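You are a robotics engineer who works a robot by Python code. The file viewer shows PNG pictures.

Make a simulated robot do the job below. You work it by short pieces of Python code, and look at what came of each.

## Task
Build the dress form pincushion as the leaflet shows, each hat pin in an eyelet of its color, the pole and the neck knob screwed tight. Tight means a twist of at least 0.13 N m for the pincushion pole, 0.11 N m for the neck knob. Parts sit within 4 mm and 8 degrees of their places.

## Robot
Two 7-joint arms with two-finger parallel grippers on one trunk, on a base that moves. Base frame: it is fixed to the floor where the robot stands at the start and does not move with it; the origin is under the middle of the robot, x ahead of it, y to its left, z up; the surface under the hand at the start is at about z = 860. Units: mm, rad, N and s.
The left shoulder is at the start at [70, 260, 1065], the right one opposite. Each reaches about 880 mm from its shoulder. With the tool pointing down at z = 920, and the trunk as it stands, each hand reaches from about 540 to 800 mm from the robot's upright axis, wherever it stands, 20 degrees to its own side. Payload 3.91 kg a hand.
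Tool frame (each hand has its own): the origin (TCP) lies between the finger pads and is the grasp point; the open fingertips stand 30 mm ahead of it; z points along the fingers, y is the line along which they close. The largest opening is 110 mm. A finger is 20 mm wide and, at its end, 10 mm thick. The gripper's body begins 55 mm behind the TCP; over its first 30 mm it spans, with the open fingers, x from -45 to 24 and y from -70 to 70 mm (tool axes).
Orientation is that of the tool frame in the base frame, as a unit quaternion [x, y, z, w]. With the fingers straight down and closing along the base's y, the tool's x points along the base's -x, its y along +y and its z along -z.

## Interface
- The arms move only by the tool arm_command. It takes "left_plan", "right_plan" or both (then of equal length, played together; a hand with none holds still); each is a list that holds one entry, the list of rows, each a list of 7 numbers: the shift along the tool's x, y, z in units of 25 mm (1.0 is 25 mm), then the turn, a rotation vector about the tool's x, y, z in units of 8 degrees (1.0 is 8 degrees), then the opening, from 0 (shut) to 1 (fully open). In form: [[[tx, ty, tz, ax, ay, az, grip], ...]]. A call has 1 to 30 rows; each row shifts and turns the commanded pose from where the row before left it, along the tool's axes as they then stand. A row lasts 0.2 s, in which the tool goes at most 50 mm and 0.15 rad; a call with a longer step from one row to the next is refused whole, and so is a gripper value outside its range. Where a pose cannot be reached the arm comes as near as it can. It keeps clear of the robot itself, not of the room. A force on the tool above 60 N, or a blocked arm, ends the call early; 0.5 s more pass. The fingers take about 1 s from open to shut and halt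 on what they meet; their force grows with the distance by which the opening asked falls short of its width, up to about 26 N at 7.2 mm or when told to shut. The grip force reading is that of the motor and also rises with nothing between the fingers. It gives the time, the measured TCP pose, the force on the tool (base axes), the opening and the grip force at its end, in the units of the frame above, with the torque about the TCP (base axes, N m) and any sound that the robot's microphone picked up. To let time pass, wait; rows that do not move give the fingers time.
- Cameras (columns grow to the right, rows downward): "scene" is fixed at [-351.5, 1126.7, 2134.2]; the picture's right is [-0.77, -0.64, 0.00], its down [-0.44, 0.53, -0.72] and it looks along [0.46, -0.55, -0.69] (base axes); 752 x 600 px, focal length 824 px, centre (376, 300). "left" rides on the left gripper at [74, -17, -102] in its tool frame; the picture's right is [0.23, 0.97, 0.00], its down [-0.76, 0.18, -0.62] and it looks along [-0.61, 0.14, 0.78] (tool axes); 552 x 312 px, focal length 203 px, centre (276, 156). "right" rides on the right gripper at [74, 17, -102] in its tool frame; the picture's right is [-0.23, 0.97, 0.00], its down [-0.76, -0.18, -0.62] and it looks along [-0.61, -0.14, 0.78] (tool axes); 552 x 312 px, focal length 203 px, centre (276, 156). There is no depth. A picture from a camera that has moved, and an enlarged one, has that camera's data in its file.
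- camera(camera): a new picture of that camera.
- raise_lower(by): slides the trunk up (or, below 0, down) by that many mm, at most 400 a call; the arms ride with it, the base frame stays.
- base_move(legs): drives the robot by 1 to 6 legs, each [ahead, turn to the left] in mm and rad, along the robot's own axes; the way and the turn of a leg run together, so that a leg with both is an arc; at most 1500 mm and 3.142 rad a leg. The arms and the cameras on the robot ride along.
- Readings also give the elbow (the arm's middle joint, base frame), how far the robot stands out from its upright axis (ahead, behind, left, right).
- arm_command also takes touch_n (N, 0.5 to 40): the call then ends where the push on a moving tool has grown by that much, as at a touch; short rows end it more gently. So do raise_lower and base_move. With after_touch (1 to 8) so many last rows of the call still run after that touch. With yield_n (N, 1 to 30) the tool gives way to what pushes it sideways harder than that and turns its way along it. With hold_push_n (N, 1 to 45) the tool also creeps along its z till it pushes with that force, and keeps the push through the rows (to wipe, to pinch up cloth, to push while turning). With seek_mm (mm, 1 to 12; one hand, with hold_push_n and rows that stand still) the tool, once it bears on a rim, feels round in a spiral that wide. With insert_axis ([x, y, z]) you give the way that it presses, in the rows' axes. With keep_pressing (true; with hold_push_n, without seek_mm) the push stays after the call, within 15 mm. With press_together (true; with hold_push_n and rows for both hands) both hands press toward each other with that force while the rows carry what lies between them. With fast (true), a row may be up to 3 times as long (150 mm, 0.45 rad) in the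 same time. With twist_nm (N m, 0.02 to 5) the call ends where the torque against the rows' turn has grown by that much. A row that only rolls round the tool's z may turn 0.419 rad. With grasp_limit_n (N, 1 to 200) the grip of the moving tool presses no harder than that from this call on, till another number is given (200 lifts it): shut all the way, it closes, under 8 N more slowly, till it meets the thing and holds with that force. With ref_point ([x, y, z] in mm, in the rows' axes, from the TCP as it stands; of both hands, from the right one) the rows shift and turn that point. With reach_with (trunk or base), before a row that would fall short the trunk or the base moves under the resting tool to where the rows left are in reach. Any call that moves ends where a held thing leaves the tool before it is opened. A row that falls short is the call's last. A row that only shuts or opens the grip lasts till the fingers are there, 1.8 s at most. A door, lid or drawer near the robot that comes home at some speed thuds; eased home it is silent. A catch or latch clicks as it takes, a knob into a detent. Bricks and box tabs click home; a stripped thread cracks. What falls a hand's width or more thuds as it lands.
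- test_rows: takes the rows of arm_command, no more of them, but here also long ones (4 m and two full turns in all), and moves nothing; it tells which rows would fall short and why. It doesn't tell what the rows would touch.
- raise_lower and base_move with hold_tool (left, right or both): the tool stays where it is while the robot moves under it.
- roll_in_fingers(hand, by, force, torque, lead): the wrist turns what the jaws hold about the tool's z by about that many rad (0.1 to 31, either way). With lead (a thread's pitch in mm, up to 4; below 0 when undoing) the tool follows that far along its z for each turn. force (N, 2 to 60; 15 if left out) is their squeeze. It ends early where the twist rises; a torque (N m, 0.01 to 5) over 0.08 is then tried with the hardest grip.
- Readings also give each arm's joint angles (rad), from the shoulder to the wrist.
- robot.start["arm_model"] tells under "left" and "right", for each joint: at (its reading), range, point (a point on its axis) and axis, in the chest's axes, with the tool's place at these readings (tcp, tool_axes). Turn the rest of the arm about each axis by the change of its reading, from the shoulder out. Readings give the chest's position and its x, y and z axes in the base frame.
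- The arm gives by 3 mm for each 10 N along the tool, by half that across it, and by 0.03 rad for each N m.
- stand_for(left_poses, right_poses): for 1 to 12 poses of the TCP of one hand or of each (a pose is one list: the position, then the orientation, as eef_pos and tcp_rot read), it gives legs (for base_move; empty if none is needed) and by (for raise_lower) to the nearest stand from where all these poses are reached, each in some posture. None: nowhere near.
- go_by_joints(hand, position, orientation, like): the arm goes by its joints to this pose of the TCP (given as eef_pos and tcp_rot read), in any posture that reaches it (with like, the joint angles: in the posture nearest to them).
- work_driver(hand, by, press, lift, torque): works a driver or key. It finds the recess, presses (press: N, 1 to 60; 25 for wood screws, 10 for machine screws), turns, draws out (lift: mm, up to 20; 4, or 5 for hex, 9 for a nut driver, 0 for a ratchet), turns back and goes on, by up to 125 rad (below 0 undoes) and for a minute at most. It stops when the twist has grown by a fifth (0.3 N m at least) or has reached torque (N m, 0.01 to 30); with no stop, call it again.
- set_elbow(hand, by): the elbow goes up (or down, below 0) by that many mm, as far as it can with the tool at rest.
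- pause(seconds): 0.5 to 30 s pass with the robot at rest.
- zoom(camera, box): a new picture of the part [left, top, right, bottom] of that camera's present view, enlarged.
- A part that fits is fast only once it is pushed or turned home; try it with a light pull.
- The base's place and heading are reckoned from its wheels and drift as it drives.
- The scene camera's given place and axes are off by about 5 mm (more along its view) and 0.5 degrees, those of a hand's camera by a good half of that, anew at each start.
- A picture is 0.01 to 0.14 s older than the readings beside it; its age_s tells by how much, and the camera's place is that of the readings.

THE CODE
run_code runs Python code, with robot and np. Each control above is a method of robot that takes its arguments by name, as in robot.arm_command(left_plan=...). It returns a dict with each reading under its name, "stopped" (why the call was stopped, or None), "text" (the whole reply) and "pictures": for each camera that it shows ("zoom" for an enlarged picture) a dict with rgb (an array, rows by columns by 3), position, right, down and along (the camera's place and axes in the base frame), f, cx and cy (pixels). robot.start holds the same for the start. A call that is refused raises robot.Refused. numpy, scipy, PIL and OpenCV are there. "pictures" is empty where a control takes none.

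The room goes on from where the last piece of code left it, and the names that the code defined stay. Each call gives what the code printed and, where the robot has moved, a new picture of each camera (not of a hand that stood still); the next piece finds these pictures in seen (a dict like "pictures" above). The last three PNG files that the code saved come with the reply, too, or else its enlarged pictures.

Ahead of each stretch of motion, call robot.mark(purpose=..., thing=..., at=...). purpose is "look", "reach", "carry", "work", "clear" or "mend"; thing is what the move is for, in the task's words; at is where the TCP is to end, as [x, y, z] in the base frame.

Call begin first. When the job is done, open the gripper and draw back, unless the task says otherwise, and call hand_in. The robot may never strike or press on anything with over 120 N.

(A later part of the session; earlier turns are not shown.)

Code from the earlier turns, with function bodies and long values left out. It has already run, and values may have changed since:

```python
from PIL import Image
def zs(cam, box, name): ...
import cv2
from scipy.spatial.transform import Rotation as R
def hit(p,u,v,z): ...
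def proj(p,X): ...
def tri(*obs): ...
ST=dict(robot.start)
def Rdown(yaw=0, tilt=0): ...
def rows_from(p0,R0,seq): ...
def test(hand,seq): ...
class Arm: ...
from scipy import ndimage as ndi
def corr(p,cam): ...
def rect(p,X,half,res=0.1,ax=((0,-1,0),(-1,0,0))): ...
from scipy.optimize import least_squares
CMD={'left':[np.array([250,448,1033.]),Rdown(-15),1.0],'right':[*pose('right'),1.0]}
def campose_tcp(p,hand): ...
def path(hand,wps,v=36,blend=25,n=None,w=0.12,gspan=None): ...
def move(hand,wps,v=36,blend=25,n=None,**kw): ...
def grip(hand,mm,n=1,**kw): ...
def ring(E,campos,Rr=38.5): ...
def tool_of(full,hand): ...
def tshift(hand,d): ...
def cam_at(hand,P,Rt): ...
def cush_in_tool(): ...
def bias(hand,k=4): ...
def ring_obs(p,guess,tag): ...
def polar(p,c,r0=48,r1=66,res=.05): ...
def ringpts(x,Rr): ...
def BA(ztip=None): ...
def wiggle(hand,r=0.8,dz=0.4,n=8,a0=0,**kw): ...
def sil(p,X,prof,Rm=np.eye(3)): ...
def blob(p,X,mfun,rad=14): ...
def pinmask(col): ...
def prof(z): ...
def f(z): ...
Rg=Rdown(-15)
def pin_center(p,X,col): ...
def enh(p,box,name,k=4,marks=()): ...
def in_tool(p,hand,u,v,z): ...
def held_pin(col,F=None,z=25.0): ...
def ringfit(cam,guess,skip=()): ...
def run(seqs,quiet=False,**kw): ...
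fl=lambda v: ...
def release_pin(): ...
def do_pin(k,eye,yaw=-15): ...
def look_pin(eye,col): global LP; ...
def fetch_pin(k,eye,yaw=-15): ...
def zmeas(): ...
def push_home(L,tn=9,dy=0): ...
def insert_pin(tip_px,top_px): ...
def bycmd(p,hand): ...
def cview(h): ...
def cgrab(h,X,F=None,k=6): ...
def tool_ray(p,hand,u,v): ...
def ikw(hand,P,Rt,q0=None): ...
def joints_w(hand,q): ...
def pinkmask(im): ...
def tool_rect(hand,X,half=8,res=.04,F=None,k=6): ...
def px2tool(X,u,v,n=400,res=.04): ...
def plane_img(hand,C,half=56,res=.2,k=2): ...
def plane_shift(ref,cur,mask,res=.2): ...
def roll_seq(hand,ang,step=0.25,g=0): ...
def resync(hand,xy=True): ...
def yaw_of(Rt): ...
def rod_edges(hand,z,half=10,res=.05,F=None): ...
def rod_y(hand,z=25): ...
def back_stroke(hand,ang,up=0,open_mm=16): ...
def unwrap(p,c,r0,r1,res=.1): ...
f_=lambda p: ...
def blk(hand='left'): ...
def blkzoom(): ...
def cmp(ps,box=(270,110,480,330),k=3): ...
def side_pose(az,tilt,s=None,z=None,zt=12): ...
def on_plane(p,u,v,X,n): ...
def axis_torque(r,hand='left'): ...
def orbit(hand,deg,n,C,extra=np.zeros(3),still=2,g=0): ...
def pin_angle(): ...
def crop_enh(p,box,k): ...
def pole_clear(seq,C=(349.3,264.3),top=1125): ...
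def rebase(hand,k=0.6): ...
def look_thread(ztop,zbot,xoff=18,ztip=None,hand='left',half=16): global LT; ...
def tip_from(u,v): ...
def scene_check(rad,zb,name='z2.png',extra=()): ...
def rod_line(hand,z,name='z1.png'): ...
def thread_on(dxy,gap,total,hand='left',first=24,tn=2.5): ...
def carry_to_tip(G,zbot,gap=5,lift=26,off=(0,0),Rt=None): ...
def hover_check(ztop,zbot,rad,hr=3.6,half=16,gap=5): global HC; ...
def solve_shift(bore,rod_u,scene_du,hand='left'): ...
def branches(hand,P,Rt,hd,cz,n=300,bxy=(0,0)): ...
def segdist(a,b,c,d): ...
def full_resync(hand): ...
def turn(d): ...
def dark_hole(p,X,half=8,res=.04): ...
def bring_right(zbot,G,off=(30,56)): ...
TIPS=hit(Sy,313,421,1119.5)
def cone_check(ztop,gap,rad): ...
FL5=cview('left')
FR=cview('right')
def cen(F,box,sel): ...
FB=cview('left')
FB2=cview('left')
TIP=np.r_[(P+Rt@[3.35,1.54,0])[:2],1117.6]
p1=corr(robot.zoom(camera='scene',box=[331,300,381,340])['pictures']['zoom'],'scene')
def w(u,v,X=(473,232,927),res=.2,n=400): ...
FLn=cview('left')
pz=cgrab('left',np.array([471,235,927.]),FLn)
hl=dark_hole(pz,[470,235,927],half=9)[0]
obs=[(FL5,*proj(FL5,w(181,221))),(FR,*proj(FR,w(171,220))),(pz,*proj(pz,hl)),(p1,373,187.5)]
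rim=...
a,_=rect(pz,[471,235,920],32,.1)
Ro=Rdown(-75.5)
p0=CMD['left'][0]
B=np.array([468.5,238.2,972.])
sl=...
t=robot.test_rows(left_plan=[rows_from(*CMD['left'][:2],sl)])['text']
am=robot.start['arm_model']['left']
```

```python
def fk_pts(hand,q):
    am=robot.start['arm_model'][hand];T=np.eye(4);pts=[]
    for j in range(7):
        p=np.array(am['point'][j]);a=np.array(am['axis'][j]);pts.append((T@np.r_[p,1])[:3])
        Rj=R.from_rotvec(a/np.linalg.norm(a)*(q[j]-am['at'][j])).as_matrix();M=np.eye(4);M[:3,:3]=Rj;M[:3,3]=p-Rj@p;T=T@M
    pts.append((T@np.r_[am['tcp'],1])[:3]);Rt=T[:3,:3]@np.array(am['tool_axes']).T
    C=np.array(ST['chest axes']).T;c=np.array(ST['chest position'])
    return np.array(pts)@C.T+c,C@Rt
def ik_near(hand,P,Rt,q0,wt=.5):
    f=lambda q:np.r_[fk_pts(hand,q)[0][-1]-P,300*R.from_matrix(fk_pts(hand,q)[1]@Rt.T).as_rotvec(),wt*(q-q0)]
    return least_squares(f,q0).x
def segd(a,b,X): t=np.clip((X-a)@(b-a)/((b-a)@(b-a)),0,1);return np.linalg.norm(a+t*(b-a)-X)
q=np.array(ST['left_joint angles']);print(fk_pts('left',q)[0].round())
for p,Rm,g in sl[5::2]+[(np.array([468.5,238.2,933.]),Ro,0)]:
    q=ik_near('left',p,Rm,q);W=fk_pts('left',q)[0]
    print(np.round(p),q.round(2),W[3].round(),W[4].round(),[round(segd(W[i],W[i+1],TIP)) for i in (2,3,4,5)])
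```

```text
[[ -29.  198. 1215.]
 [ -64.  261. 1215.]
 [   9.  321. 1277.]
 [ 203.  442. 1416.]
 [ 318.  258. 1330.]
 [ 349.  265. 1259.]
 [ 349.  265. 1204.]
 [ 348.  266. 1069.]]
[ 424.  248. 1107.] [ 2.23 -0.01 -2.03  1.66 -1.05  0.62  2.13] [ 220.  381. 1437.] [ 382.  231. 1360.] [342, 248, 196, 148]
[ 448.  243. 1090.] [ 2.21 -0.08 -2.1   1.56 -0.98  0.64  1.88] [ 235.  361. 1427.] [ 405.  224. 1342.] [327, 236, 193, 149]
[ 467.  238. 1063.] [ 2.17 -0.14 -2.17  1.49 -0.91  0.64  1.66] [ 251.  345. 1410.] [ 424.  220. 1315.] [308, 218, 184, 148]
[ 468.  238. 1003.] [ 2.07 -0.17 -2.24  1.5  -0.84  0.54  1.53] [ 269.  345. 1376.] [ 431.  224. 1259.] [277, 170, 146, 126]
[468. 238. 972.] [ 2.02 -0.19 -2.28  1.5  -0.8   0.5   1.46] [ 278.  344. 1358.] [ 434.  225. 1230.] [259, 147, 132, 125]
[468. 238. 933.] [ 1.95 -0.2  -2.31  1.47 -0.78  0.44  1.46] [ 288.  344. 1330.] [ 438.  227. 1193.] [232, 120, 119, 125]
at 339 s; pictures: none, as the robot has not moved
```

```python
robot.mark(purpose="reach",thing="purple bodice",at=[468.5,238.2,933.])
r=run({'left':sl})
FO=cview('left')
a,_=tool_rect('left',[0,0,972-928.6],32,.1,FO,3);b,_=tool_rect('left',[0,0,972-920.5],32,.1,FO,3);Image.fromarray(np.hstack([a,b])).save('z1.png')
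pz2=cgrab('left',np.array([468.5,238.2,928.6]),FO)
for z in (926,928.6,931): print(z,dark_hole(pz2,[468.5,238.2,z],half=8),dark_hole(pz,[469,238.2,z],half=9)[:2])
```

```text
t=342.5 left [469.1 237.3 971.6] err [ 0.9  -0.5   0.47] ang [1. 7. 0.] F [-0.1, 0.1, -0.3] M [0.0, 0.02, -0.04] open 52.2 0.0 q [ 1.97 -0.16 -2.19  1.46 -0.93  0.46  1.4 ]
926 (array([468.7 , 235.46, 926.  ]), np.float64(7.354230066142153), np.float64(0.01390995209342877)) (array([471.18, 237.87, 926.  ]), np.float64(7.2654047896516625))
928.6 (array([468.11, 236.66, 928.6 ]), np.float64(7.222632075105546), np.float64(0.012989677497979411)) (array([469.09, 238.21, 928.6 ]), np.float64(7.185789339182868))
931 (array([467.57, 237.77, 931.  ]), np.float64(7.0996658177883285), np.float64(0.01315962717946121)) (array([467.15, 238.53, 931.  ]), np.float64(7.117936132213946))
at 343 s; pictures: scene, left, z1.png
```

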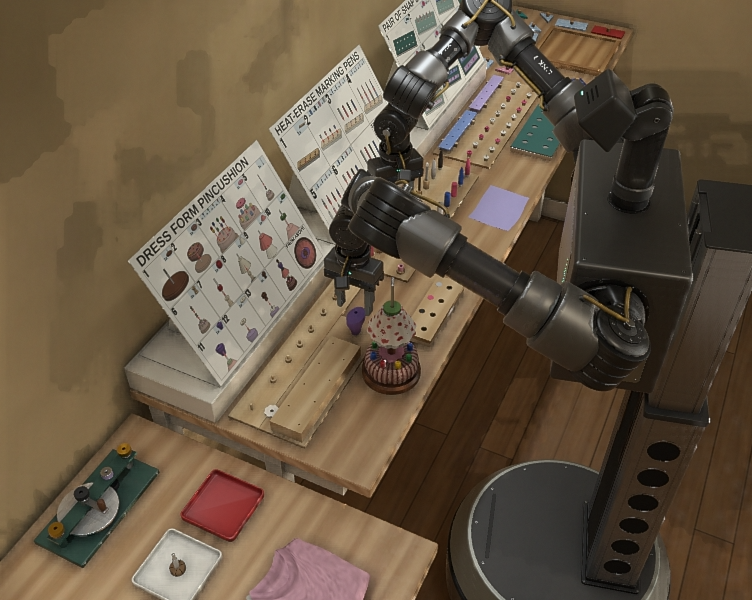

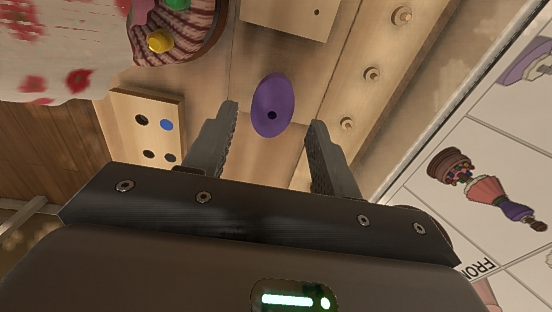

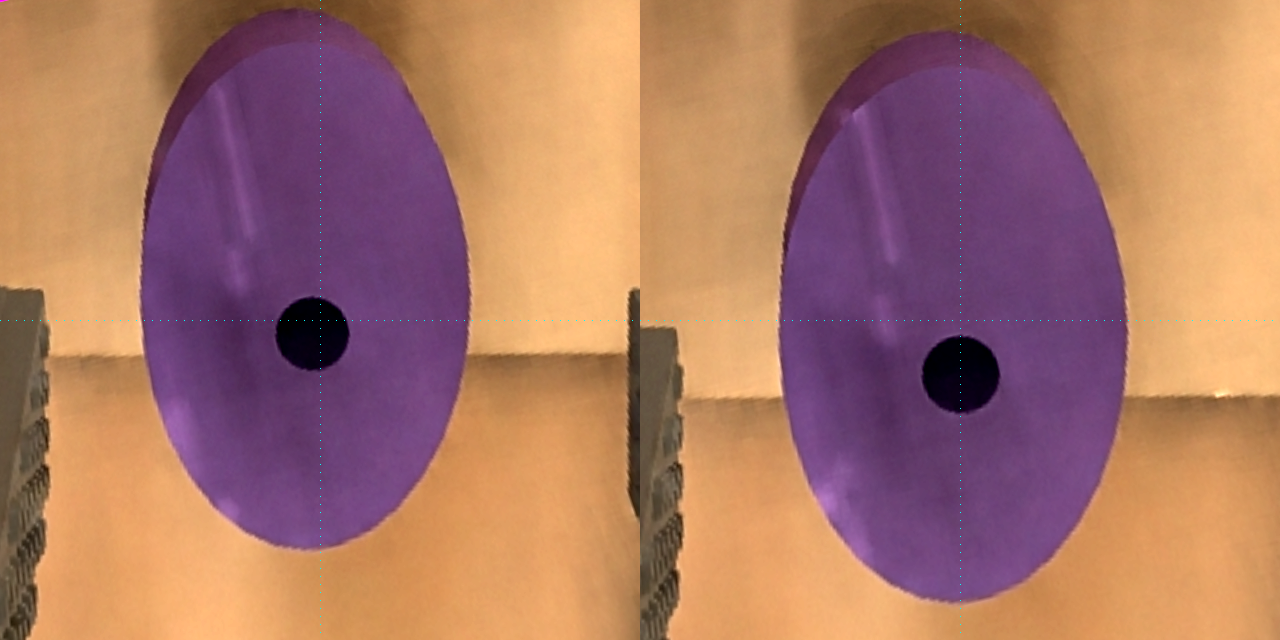

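```python
G=np.array([468.1,236.8,933.])
r=move('left',[(G,None,47/110)],v=16);assert not r['stopped']
r=grip('left',0,grasp_limit_n=18);assert 31<r['left_opening']<37
a,_=tool_rect('left',[0,0,4.4],30,.1,cview('left'),3);Image.fromarray(a).save('z0.png')
H=TIP+[0,0,66+6];u=(G-H)*[1,1,0];u/=np.linalg.norm(u)
sl=path('left',[(G+[0,0,60],None,None),(np.r_[(0.85*G+0.15*H)[:2],1110],Rdown(-50),None),(H+u*42+[0,0,16],Rdown(-22),None),(H+[0,0,7],Rg,None),(H,Rg,None)],v=34,blend=24)
print(len(sl),pole_clear(sl,C=TIP[:2],top=1121))
for p,Rm,g in sl: print(np.round(Rm.T@(TIP-p),1),round(yaw_of(Rm)))
t=robot.test_rows(left_plan=[rows_from(*CMD['left'][:2],sl)])['text'];print(t)
```

```text
t=343.9 left [468.7 235.3 932. ] err [ 0.77 -1.59 -0.08] ang [3. 4. 0.] F [-0.8, -1.2, 0.0] M [-0.04, -0.01, 0.01] open 46.9 0.0 q [ 1.88 -0.17 -2.19  1.44 -0.94  0.39  1.38]
t=345.3 left [468.8 237.3 932.6] err [ 0.59 -0.34  0.06] ang [ 3.  5. -1.] F [0.1, -0.5, 0.1] M [-0.02, -0.01, -0.02] open 34.5 15.0 q [ 1.88 -0.17 -2.19  1.44 -0.94  0.39  1.38]
14 [ 61.  61.  60.  59.  54.  62.  76.  88. 102. 117. 134. 135. 131. 124.]
[  59.9 -109.5 -172.6] -75
[  59.9 -109.5 -148.7] -75
[  61.8 -106.7 -118.3] -74
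[ 70.7 -95.9 -89.2] -68
[ 77.7 -84.2 -60.3] -61
[ 82.9 -72.1 -31.4] -55
[ 84.2 -58.3  -4.6] -49
[ 78.4 -42.4  17.7] -43
[ 69.2 -28.1  39.2] -36
[ 58.  -16.5  60.7] -30
[44.3 -7.4 80.4] -24
[21.6 -1.7 83.6] -19
[ 2.7 -0.1 79.5] -15
[ 0.  0. 72.] -15
every row is in reach
at 345 s; pictures: scene, left, z0.png
```

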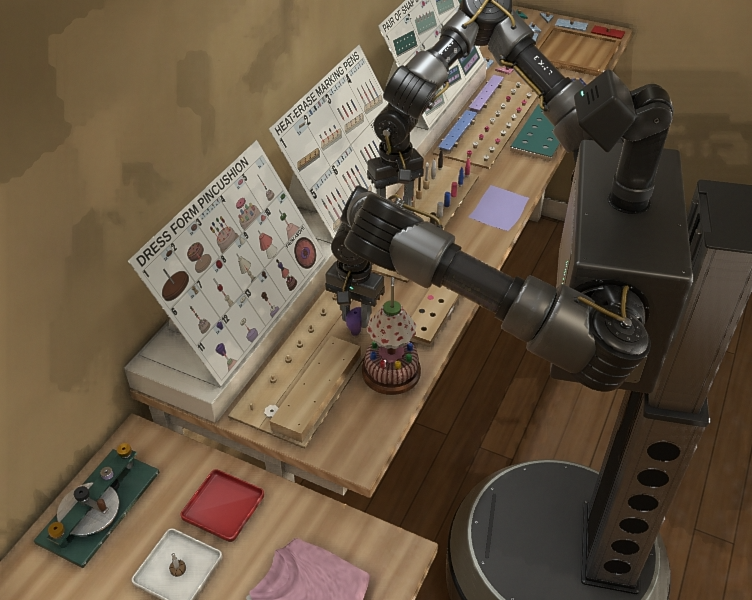

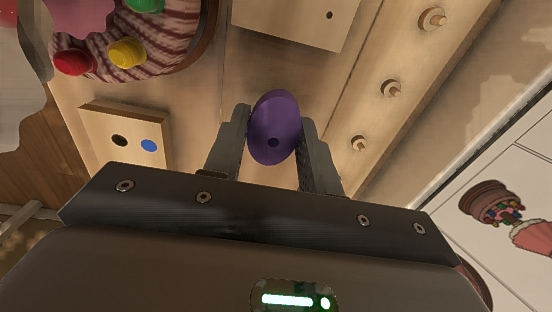

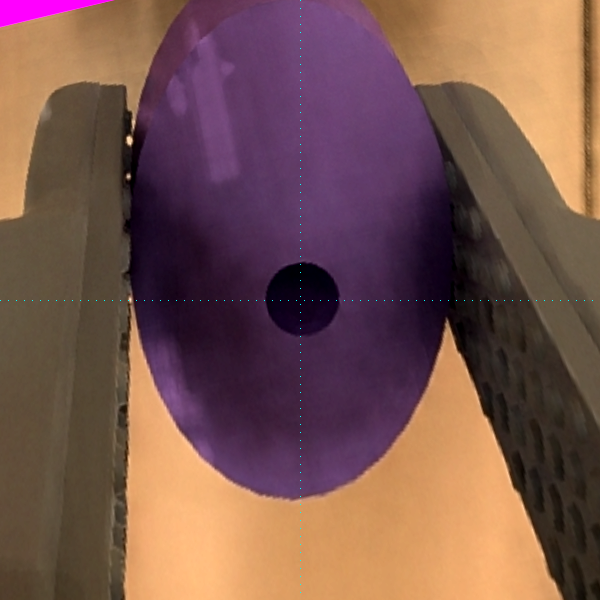

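```python
robot.mark(purpose="carry",thing="purple bodice",at=H.tolist())
r=run({'left':sl});assert not r['stopped']
hover_check(4.4,66,9,half=20,gap=6)
```

```text
t=348.6 left [ 347.6  266.5 1190.5] err [ 1.06 -0.8   1.22] ang [-2.  1. -1.] F [0.0, -0.6, 0.1] M [0.02, -0.02, -0.02] open 34.5 15.2 q [ 2.37  0.18 -1.84  1.88 -1.21  0.71  2.53]
px/mm 6.843314122289188
scene u of axis [[383.1, 296.0], [387.8, -26.4]]
at 349 s; pictures: scene, left, z1.png, z2.png
```

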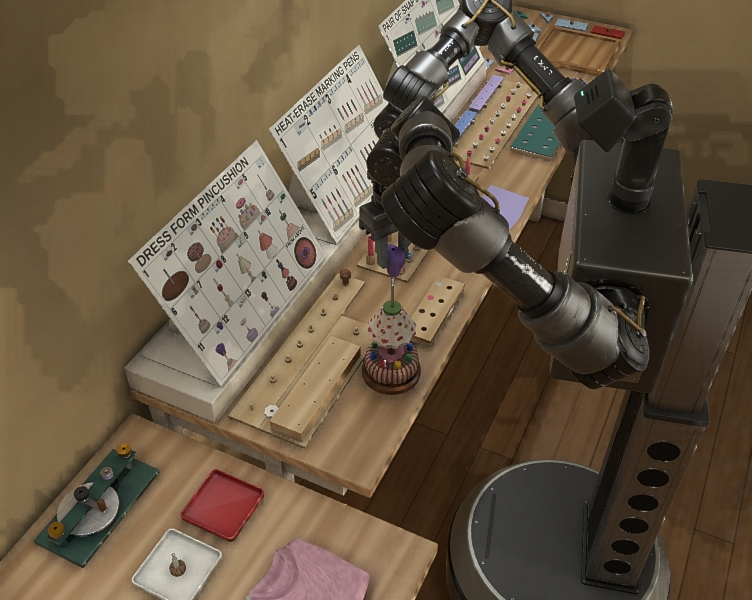

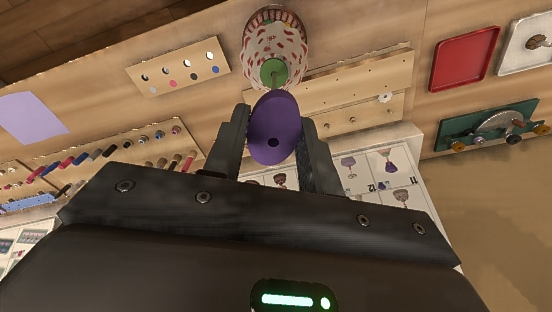

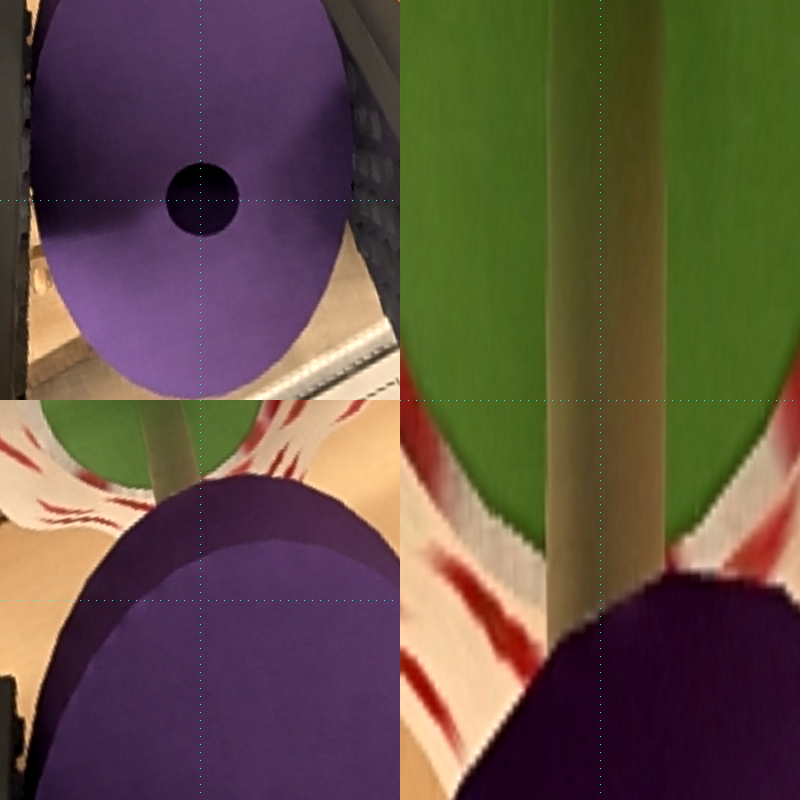

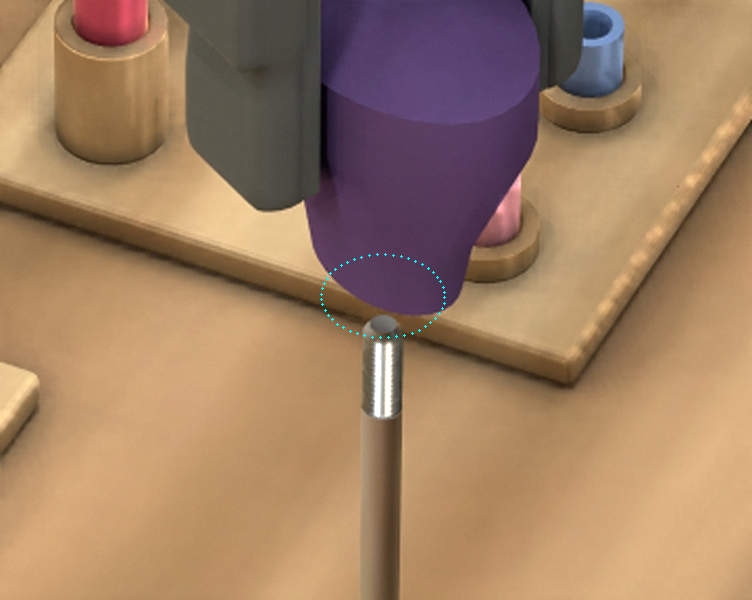

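```python
p=HC['p'];im=np.asarray(p['rgb']).astype(float)
pur=cv2.GaussianBlur(im[...,2]-im[...,1],(0,0),1)>0
m=pur.copy();m[:245]=0;m[:,:300]=0;m[:,475:]=0;m[322:]=0
lab,n=ndi.label(m);m=lab==lab[280,390]
cnt=max(cv2.findContours(m.astype(np.uint8),cv2.RETR_EXTERNAL,cv2.CHAIN_APPROX_NONE)[0],key=len)[:,0,:].astype(float)+.5
cnt=cnt[cnt[:,1]>255+(cnt[:,0]-312)*0.25];cnt=cnt[~((abs(cnt[:,0]-383)<22)&(cnt[:,1]>311))]
Rt=CMD['left'][1]
for zb in (1129,1130,1131,1132,1133):
    W=np.array([hit(p,u,v,zb) for u,v in cnt]);L=(W-TIPS)@Rt
    s=least_squares(lambda x:(np.hypot((L[:,0]-x[0])/1.54,L[:,1]-x[1])-x[2]),[0,0,9],loss='soft_l1',f_scale=.1);print(zb,s.x,np.abs(s.fun).mean(),proj(p,np.r_[(TIPS+Rt@[s.x[0],s.x[1],0])[:2],zb]),proj(p,[TIPS[0],TIPS[1],zb]))
p3=corr(robot.zoom(camera='scene',box=[366,226,426,286])['pictures']['zoom'],'scene');im3=np.clip(np.asarray(p3['rgb']).astype(float)*1.8,0,255).astype(np.uint8)
for z in np.arange(1110,1195,2.): u,v=proj(p3,[TIPS[0],TIPS[1],z]);cv2.circle(im3,(int(u),int(v)),1,(0,255,255),-1)
Image.fromarray(im3).save('z1.png')
```

```text
1129 [-3.4  -3.03  8.96] 0.04047589690026872 [386.78 257.37] [383.35 278.18]
1130 [-2.5  -2.38  8.96] 0.04043568915259179 [386.78 257.37] [383.42 273.08]
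1131 [-1.6  -1.73  8.95] 0.040395481214973473 [386.78 257.37] [383.49 267.97]
1132 [-0.7  -1.07  8.94] 0.04035527323021578 [386.78 257.37] [383.57 262.86]
1133 [ 0.19 -0.42  8.93] 0.04031506556804303 [386.78 257.37] [383.64 257.74]
at 349 s; pictures: z1.png
```

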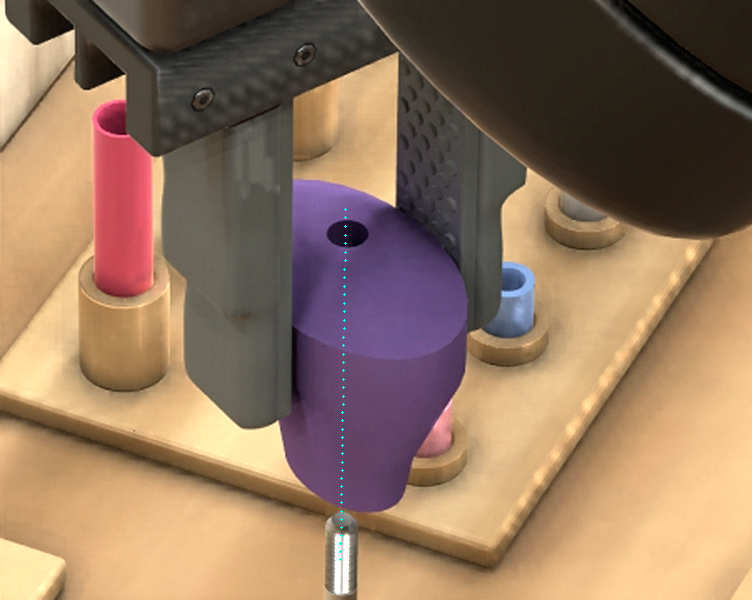

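```python
d=solve_shift((0.05,0.25),206,-3.2);P=CMD['left'][0].copy()
robot.mark(purpose="carry",thing="purple bodice",at=[float(TIP[0]),float(TIP[1]),1102.])
r=thread_on(d,13.8,13.8+24,hand='left',first=24,tn=2)
if not r['stopped']:
    p0=CMD['left'][0]
    r=move('left',[(np.r_[p0[:2],P[2]-86.5],Rdown(-53.5),None)],v=12,touch_n=4)
print(r['stopped'])
zs('scene',[350,255,430,355],'z1.png')
```

```text
shift [-0.57  0.17]
t=351.4 left [ 348.1  266.5 1151.2] err [ 0.86 -1.42 -0.52] ang [-3.  2. -1.] F [-0.1, 0.1, -0.1] M [0.03, 0.04, 0.02] open 34.5 15.6 q [ 2.29  0.18 -1.84  1.94 -1.18  0.61  2.58]
t=354.3 left [ 347.9  267.2 1103. ] err [ 0.28 -0.96  0.4 ] ang [ 4. -0. 10.] F [-0.6, 0.0, 0.9] M [0.02, 0.05, 0.02] open 34.5 15.8 q [ 2.24  0.16 -1.92  1.99 -1.09  0.5   1.98]
   ["stopped in row 8 (left hand): the force on the tool changed by as much as was asked; the commanded pose now lies on the row's line, as far along as th"]
stopped in row 8 (left hand): the force on the tool changed by as much as was asked; the commanded pose now lies on the row's line, as far along as the tool got
at 354 s; pictures: scene, left, z1.png
```

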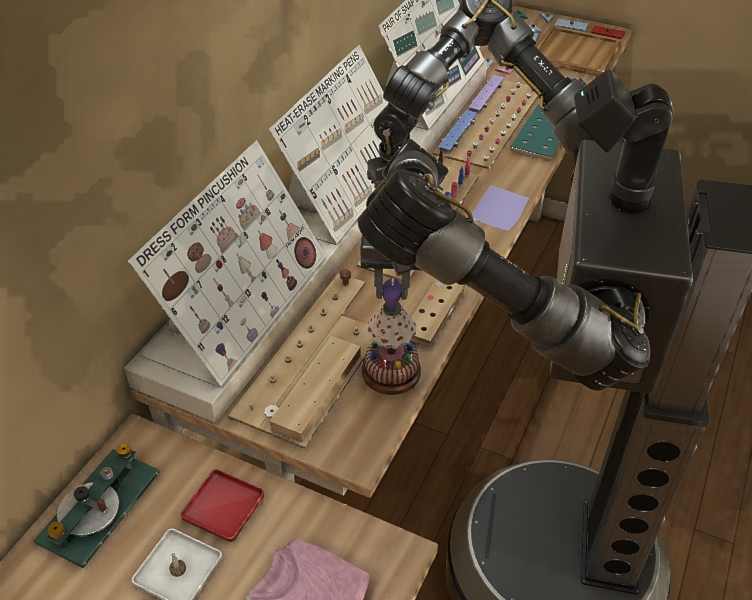

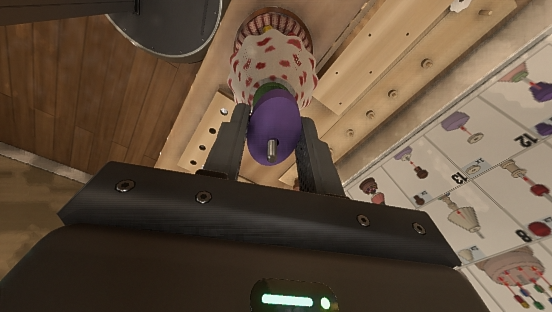

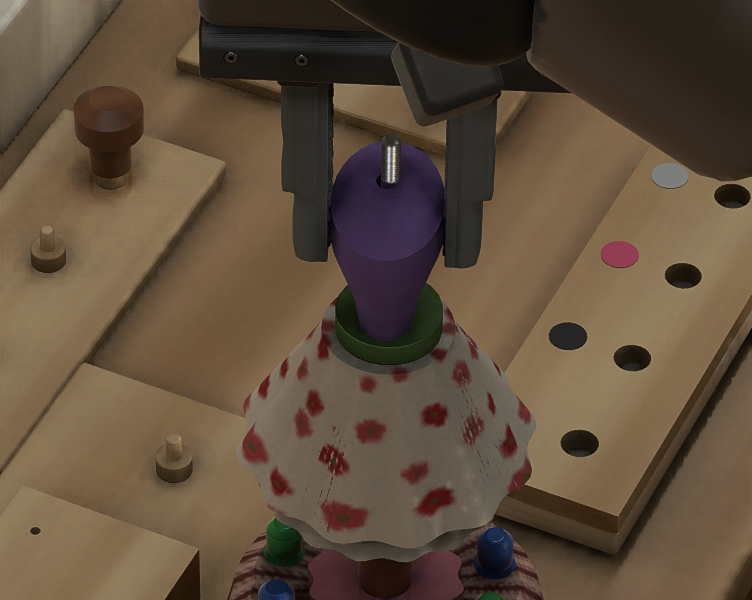

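```python
print(yaw_of(CMD['left'][1]),CMD['left'][0])
for z in (870,872,874): print(z,hit(FB,414.5,127.5,z),hit(FB2,436,147.5,z),dark_hole(FL5,[451,501,z],half=8)[:2])
robot.mark(purpose="clear",thing="purple bodice",at=[347.6,268,1155.])
r=grip('left',47)
p0=CMD['left'][0];Rc=Rdown(13)
C0=np.array([451,501.,928.])
sl=path('left',[(p0+[0,0,58],None,None),(p0+[35,60,58],Rdown(-38),None),([451,501,1010],Rdown(5),None),(C0,Rc,42/110)],v=36,blend=30)
print(len(sl),pole_clear(sl,C=TIP[:2],top=1121))
for p,Rm,g in sl: print(np.round(Rm.T@(TIP-p),1),round(yaw_of(Rm)))
t=robot.test_rows(left_plan=[rows_from(*CMD['left'][:2],sl)])['text'];print(t)
zs('scene',[350,255,430,355],'z1.png')
```

```text
-53.499999999961496 [ 347.66  267.37 1103.86]
870 [450.76 500.91 870.  ] [451.6  502.26 870.  ] (array([450.51, 500.58, 870.  ]), np.float64(6.966247222707008))
872 [450.38 498.97 872.  ] [451.13 499.86 872.  ] (array([450.24, 500.44, 872.  ]), np.float64(6.9078886385881075))
874 [449.99 497.03 874.  ] [450.65 497.45 874.  ] (array([449.97, 500.31, 874.  ]), np.float64(6.839196189111918))
t=354.9 left [ 348.2  267.2 1102.8] err [ 0.63 -1.    0.24] ang [ 4. -0. 10.] F [-0.7, 0.3, -0.8] M [-0.04, -0.02, 0.02] open 46.6 0.1 q [ 2.24  0.16 -1.92  1.99 -1.09  0.5   1.98]
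15 [ 51.  78.  95.  96.  90.  81.  84.  99. 122. 148. 175. 184. 181. 178. 176.]
[ 0.3 -0.5 -0.1] -53
[-0.1 -1.5 25.9] -53
[ -5.2 -16.   43.3] -50
[ -9.9 -45.3  44.2] -43
[ -9.2 -75.   36.6] -37
[  -4.6 -103.1   16.8] -30
[   5.7 -130.5   -5.6] -24
[  21.9 -156.5  -27.9] -18
[  43.9 -180.1  -50.3] -11
[  71.4 -200.5  -72.7] -5
[ 103.5 -216.1  -95.4] 1
[ 129.2 -219.1 -123.8] 7
[ 142.  -212.6 -156.4] 10
[ 150.  -207.1 -178.5] 12
[ 153.8 -204.3 -189.6] 13
every row is in reach
at 355 s; pictures: scene, left, z1.png
```

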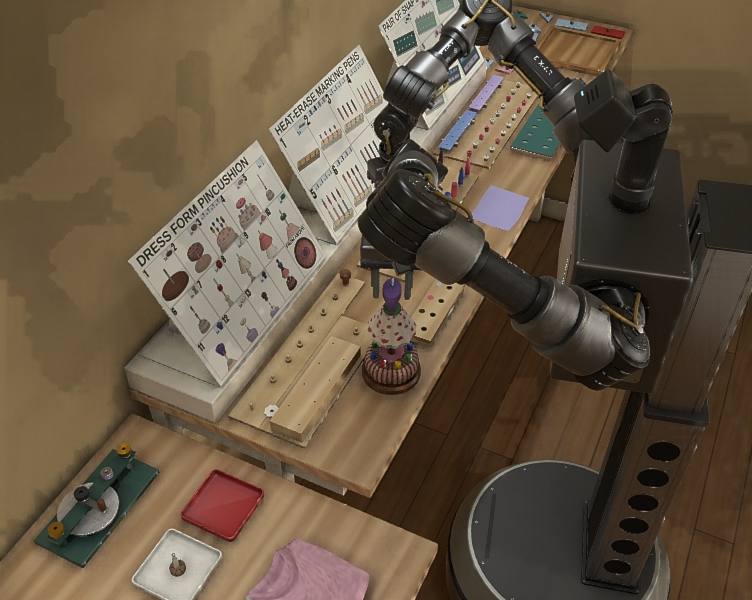

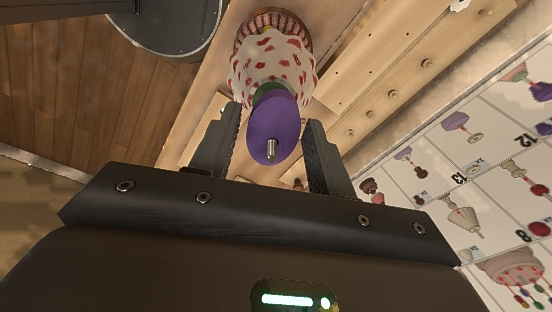

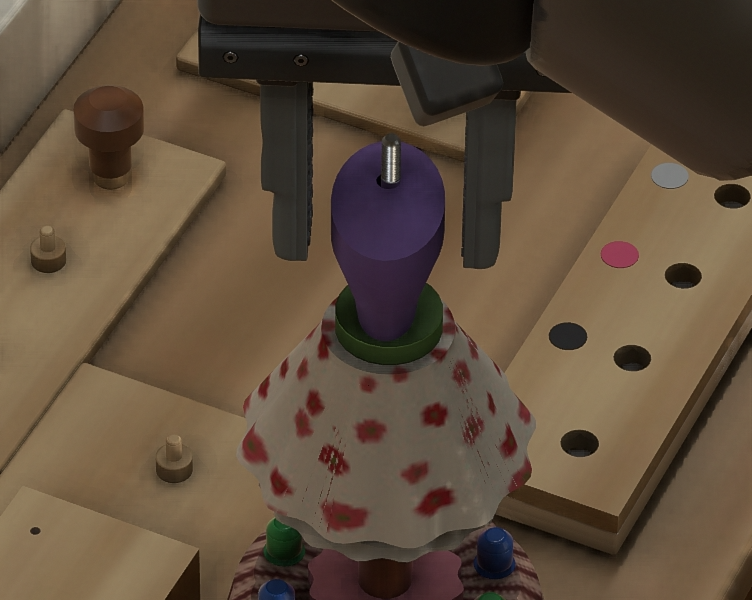

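```python
robot.mark(purpose="reach",thing="white collar",at=[451,501,898.])
r=run({'left':sl})
FC=cview('left')
a,_=tool_rect('left',[0,0,928-872],32,.1,FC,3);Image.fromarray(a).save('z1.png')
pz3=cgrab('left',np.array([451,501,872.]),FC)
for z in (870,872,874): print(z,dark_hole(pz3,[451,500.5,z],half=8))
```

```text
t=358.4 left [447.6 502.6 927.7] err [-3.41  1.27  0.07] ang [ 1.  3. 17.] F [-0.5, 0.1, 1.1] M [0.02, 0.01, -0.01] open 42.5 0.0 q [ 1.79  0.27 -2.22  1.22 -1.08  0.39  2.29]
  resync left
870 (array([452.95, 501.92, 870.  ]), np.float64(7.055776167545166), np.float64(0.1459637302344024))
872 (array([452.08, 501.53, 872.  ]), np.float64(6.976749367728397), np.float64(0.14723865730603525))
874 (array([451.21, 501.14, 874.  ]), np.float64(6.924032719546138), np.float64(0.14188660843907164))
at 358 s; pictures: scene, left, z1.png
```

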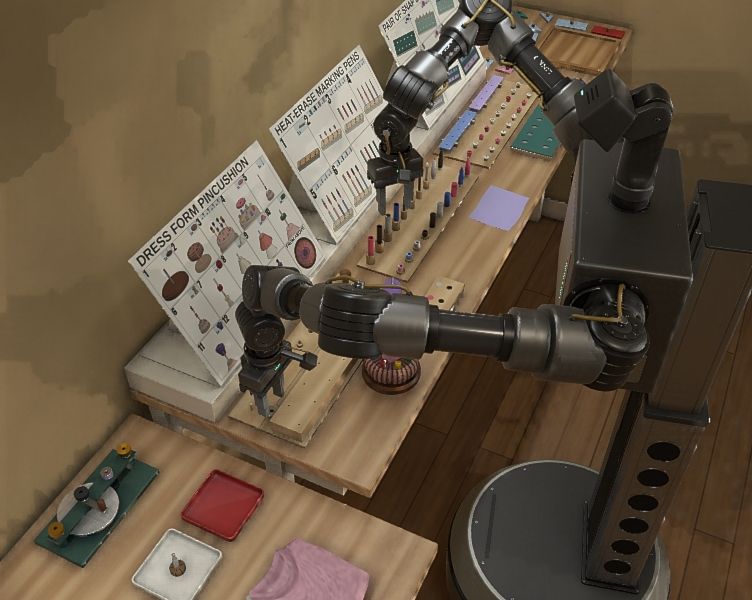

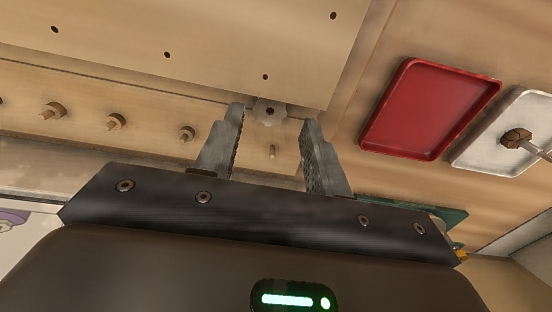

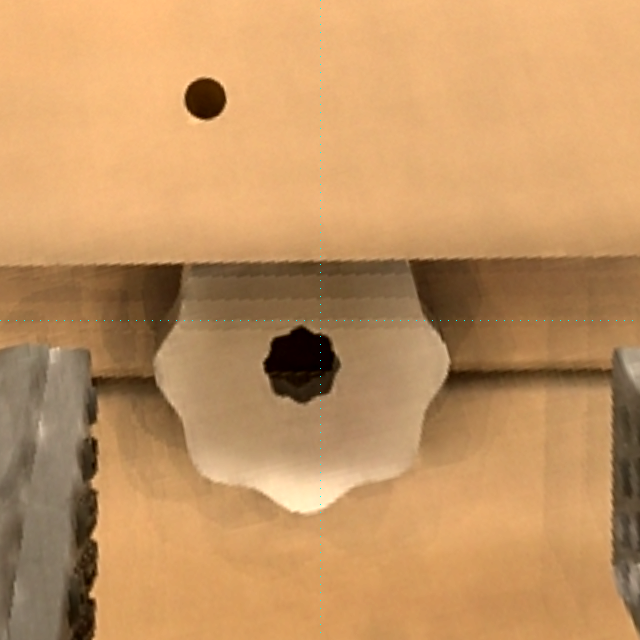

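```python
print(CMD['left'][0],yaw_of(CMD['left'][1]),CMD['left'][1][:,2])
G=np.array([452.1,501.5,898.6]);Rc=Rdown(13.7)
robot.mark(purpose="reach",thing="white collar",at=G.tolist())
r=move('left',[(G+[0,0,14],Rc,None),(G,Rc,39/110)],v=14,blend=6,touch_n=3)
r=grip('left',0,grasp_limit_n=12)
a,_=tool_rect('left',[0,0,26],20,.05,cview('left'),5);Image.fromarray(a).save('z1.png')
```

```text
[447.59 502.27 928.07] 13.947542791366143 [-0.  0. -1.]
t=360.3 left [453.1 500.8 898. ] err [ 0.66 -0.83  0.4 ] ang [ 5. -4. -3.] F [-0.6, -0.3, 2.0] M [-0.06, 0.02, -0.02] open 39.4 0.1 q [ 1.73  0.25 -2.22  1.16 -1.05  0.36  2.27]
t=361.6 left [453.5 500.6 898.4] err [ 1.81 -1.1   0.61] ang [ 4. -4. -2.] F [0.2, 0.2, 0.6] M [-0.01, 0.0, 0.03] open 27.3 12.9 q [ 1.73  0.24 -2.22  1.16 -1.05  0.37  2.27]
at 362 s; pictures: scene, left, z1.png
```

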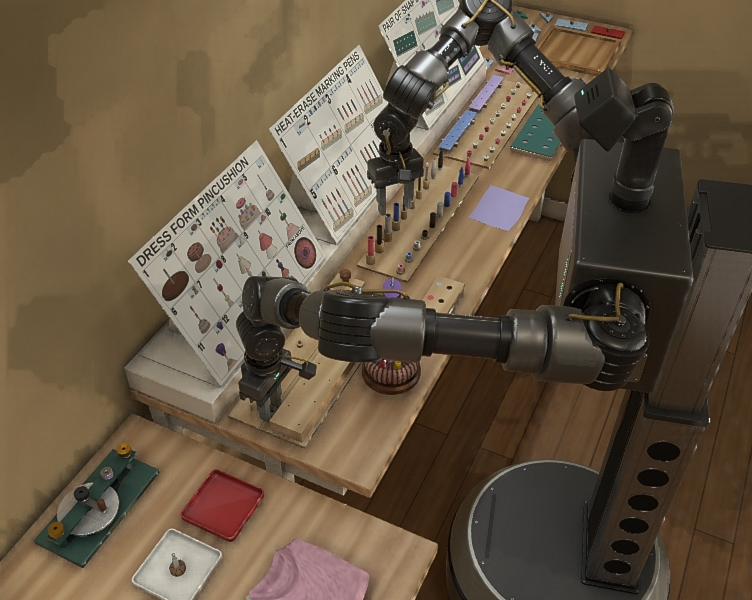

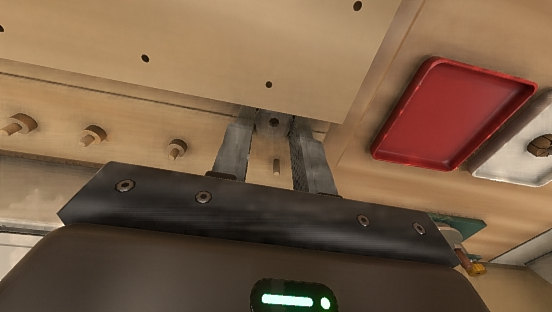

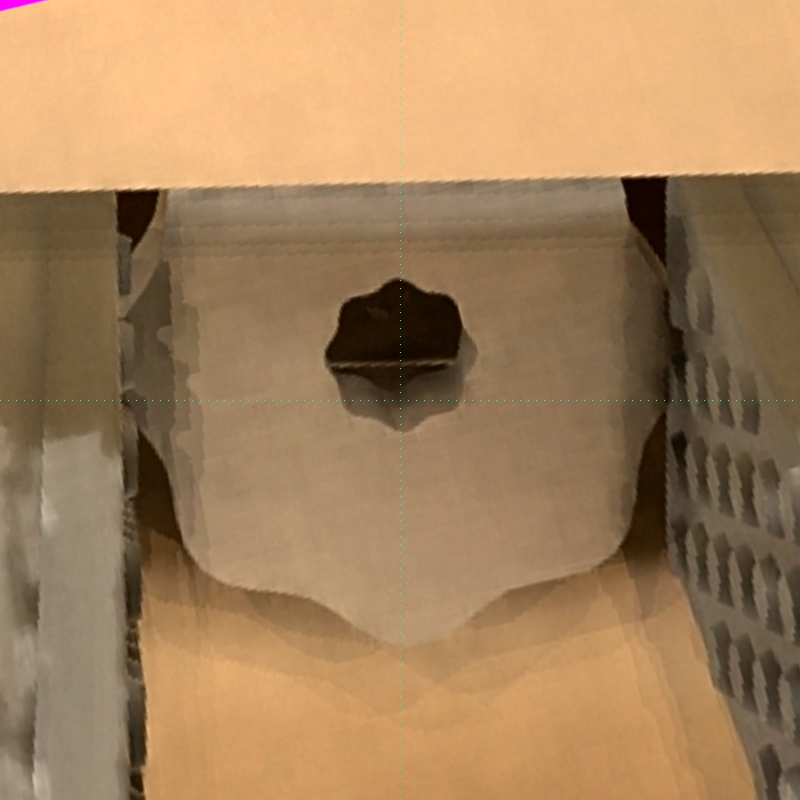

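```python
robot.mark(purpose="carry",thing="white collar",at=[349.2,266.8,1154.])
r=carry_to_tip(G,31,gap=5,lift=45,off=(2.2,0))
hover_check(26,31,14,half=20)
```

```text
[179. 178. 169. 157. 145. 134. 129. 113.  93.  82.  84.  96.  99.  95.  88.]
t=365.1 left [ 349.4  265.9 1153.1] err [ 0.38 -0.29  0.  ] ang [ 2. -3.  0.] F [0.0, -0.8, -1.1] M [0.04, -0.01, 0.02] open 26.9 12.0 q [ 2.31  0.18 -1.86  1.94 -1.15  0.62  2.59]
px/mm 6.843314122289188
scene u of axis [[383.0, 301.1], [383.4, 275.6]]
at 365 s; pictures: scene, left, z1.png, z2.png
```

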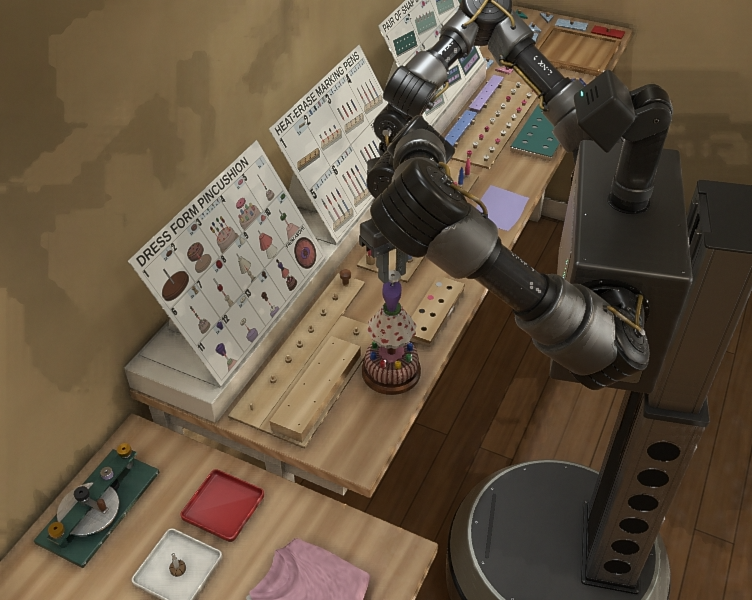

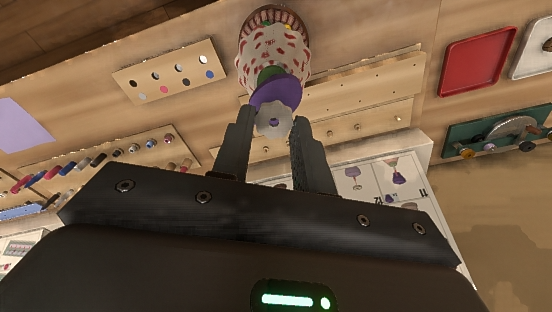

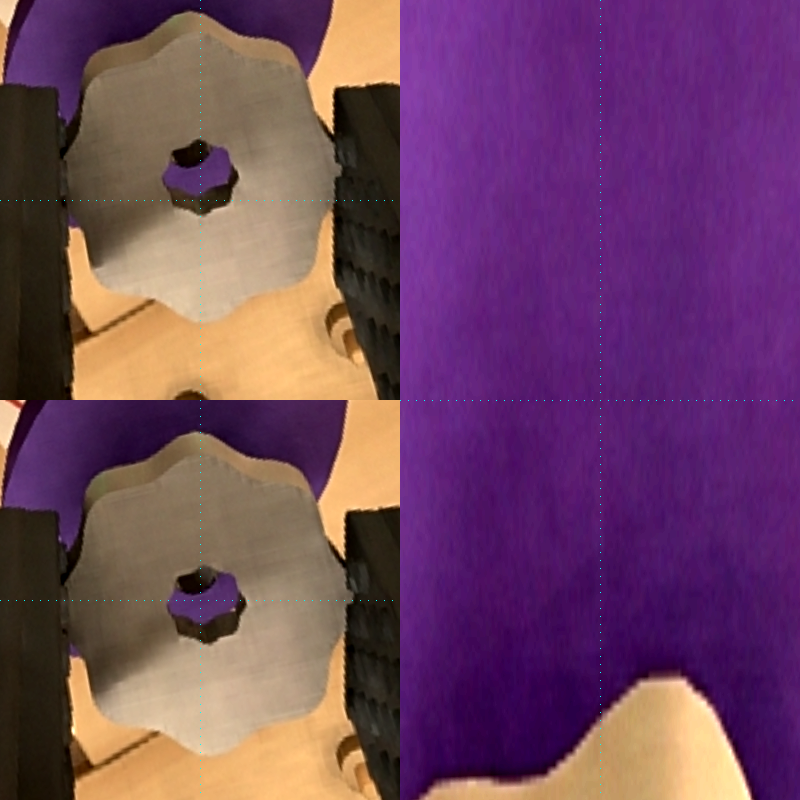

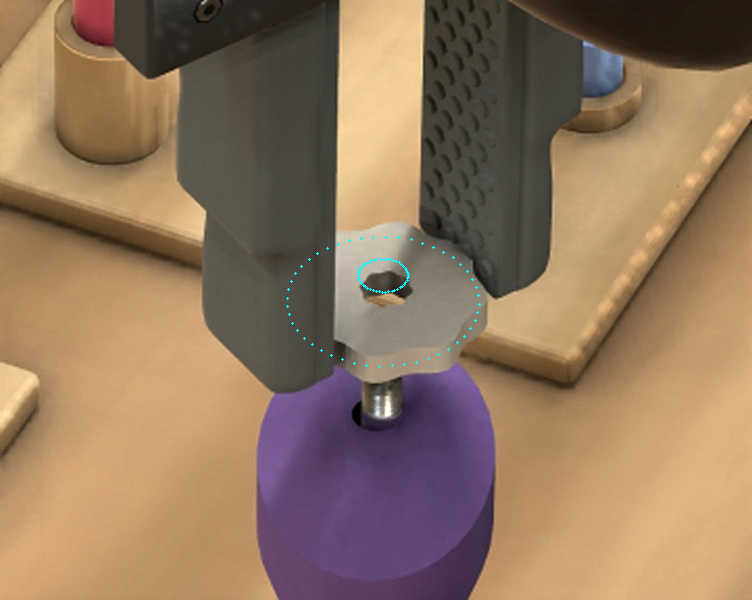

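```python
F=cview('left');a,_=tool_rect('left',[2.2,0,26],6,.015,F,6)
c=np.clip((a/255.)**0.6*255,0,255).astype(np.uint8);Image.fromarray(c).save('z1.png')
print(CMD['left'][0],CMD['left'][1].T@(TIP-CMD['left'][0]))
```

```text
[ 349.19  266.79 1153.6 ] [ 2.2  0.  36. ]
at 365 s; pictures: z1.png
```

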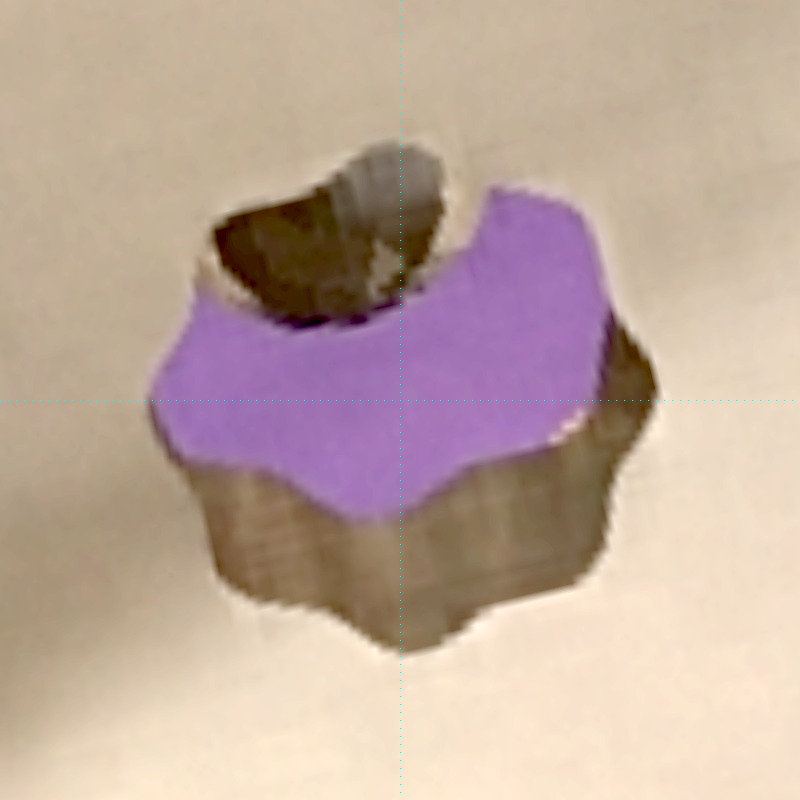

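```python
robot.mark(purpose="carry",thing="white collar",at=[350.2,266.3,1132.])
r=thread_on((-1.1,-0.25),4.2,21.3,hand='left',first=24,tn=1.8)
print(r['stopped'])
p=scene_check(0.1,1119.5,name='z1.png')
```

```text
t=367.0 left [ 350.4  266.4 1131.5] err [ 0.78  0.08 -0.16] ang [ 3. -4. -1.] F [0.3, -0.7, 0.1] M [-0.01, -0.01, 0.01] open 26.9 12.5 q [ 2.27  0.17 -1.87  1.96 -1.14  0.56  2.61]
None
px/mm 6.843314122289188
at 367 s; pictures: scene, left, z1.png
```

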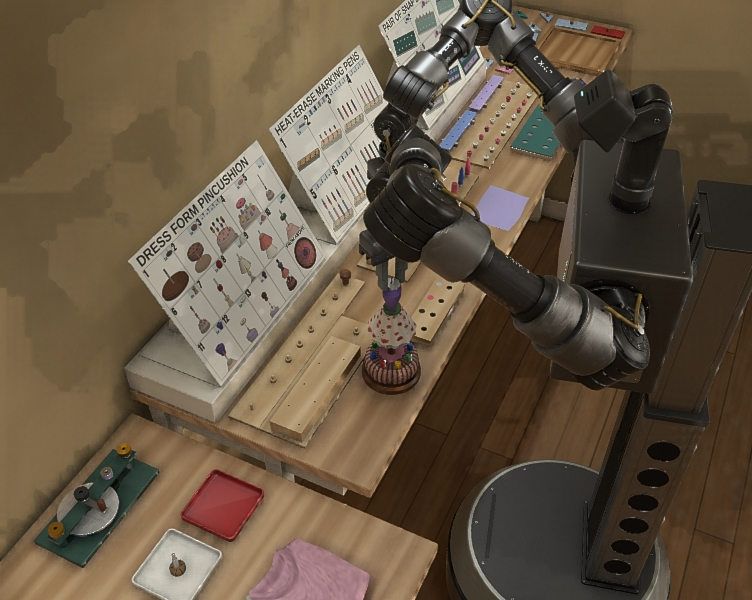

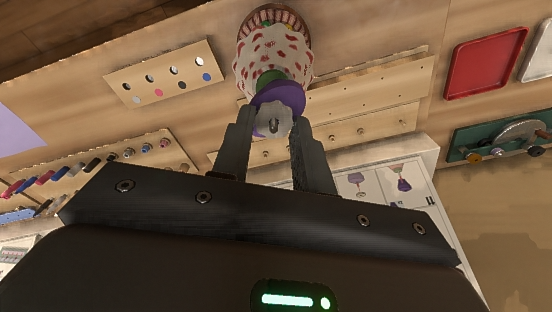

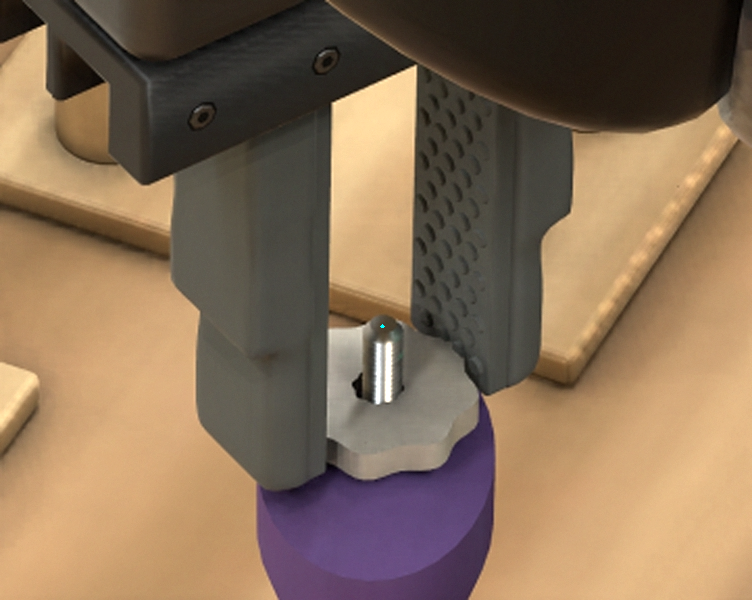

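```python
robot.mark(purpose="clear",thing="white collar",at=[350.2,266.3,1132.])
r=grip('left',42)
ps=corr(robot.zoom(camera='scene',box=[330,262,360,292])['pictures']['zoom'],'scene');Image.fromarray(np.clip(np.asarray(ps['rgb'])*2.0,0,255).astype(np.uint8)).save('z1.png')
print('px/mm',ps['f']/((np.array([590,130,895])-ps['position'])@ps['along']))
FK=cview('right');pk=cgrab('right',np.array([588,133,900.]),FK);Image.fromarray(np.clip(np.asarray(pk['rgb'])*2.0,0,255).astype(np.uint8)).save('z2.png')
p=scene_check(0.1,1119.5,name='z3.png')
```

```text
t=367.8 left [ 350.1  266.9 1131.4] err [ 0.43  0.59 -0.27] ang [ 4. -4. -1.] F [0.0, 0.5, -0.1] M [-0.01, 0.01, -0.01] open 42.2 0.1 q [ 2.27  0.17 -1.87  1.96 -1.14  0.56  2.61]
px/mm 7.139974953965663
px/mm 6.843314122289188
at 368 s; pictures: scene, left, z1.png, z2.png, z3.png
```

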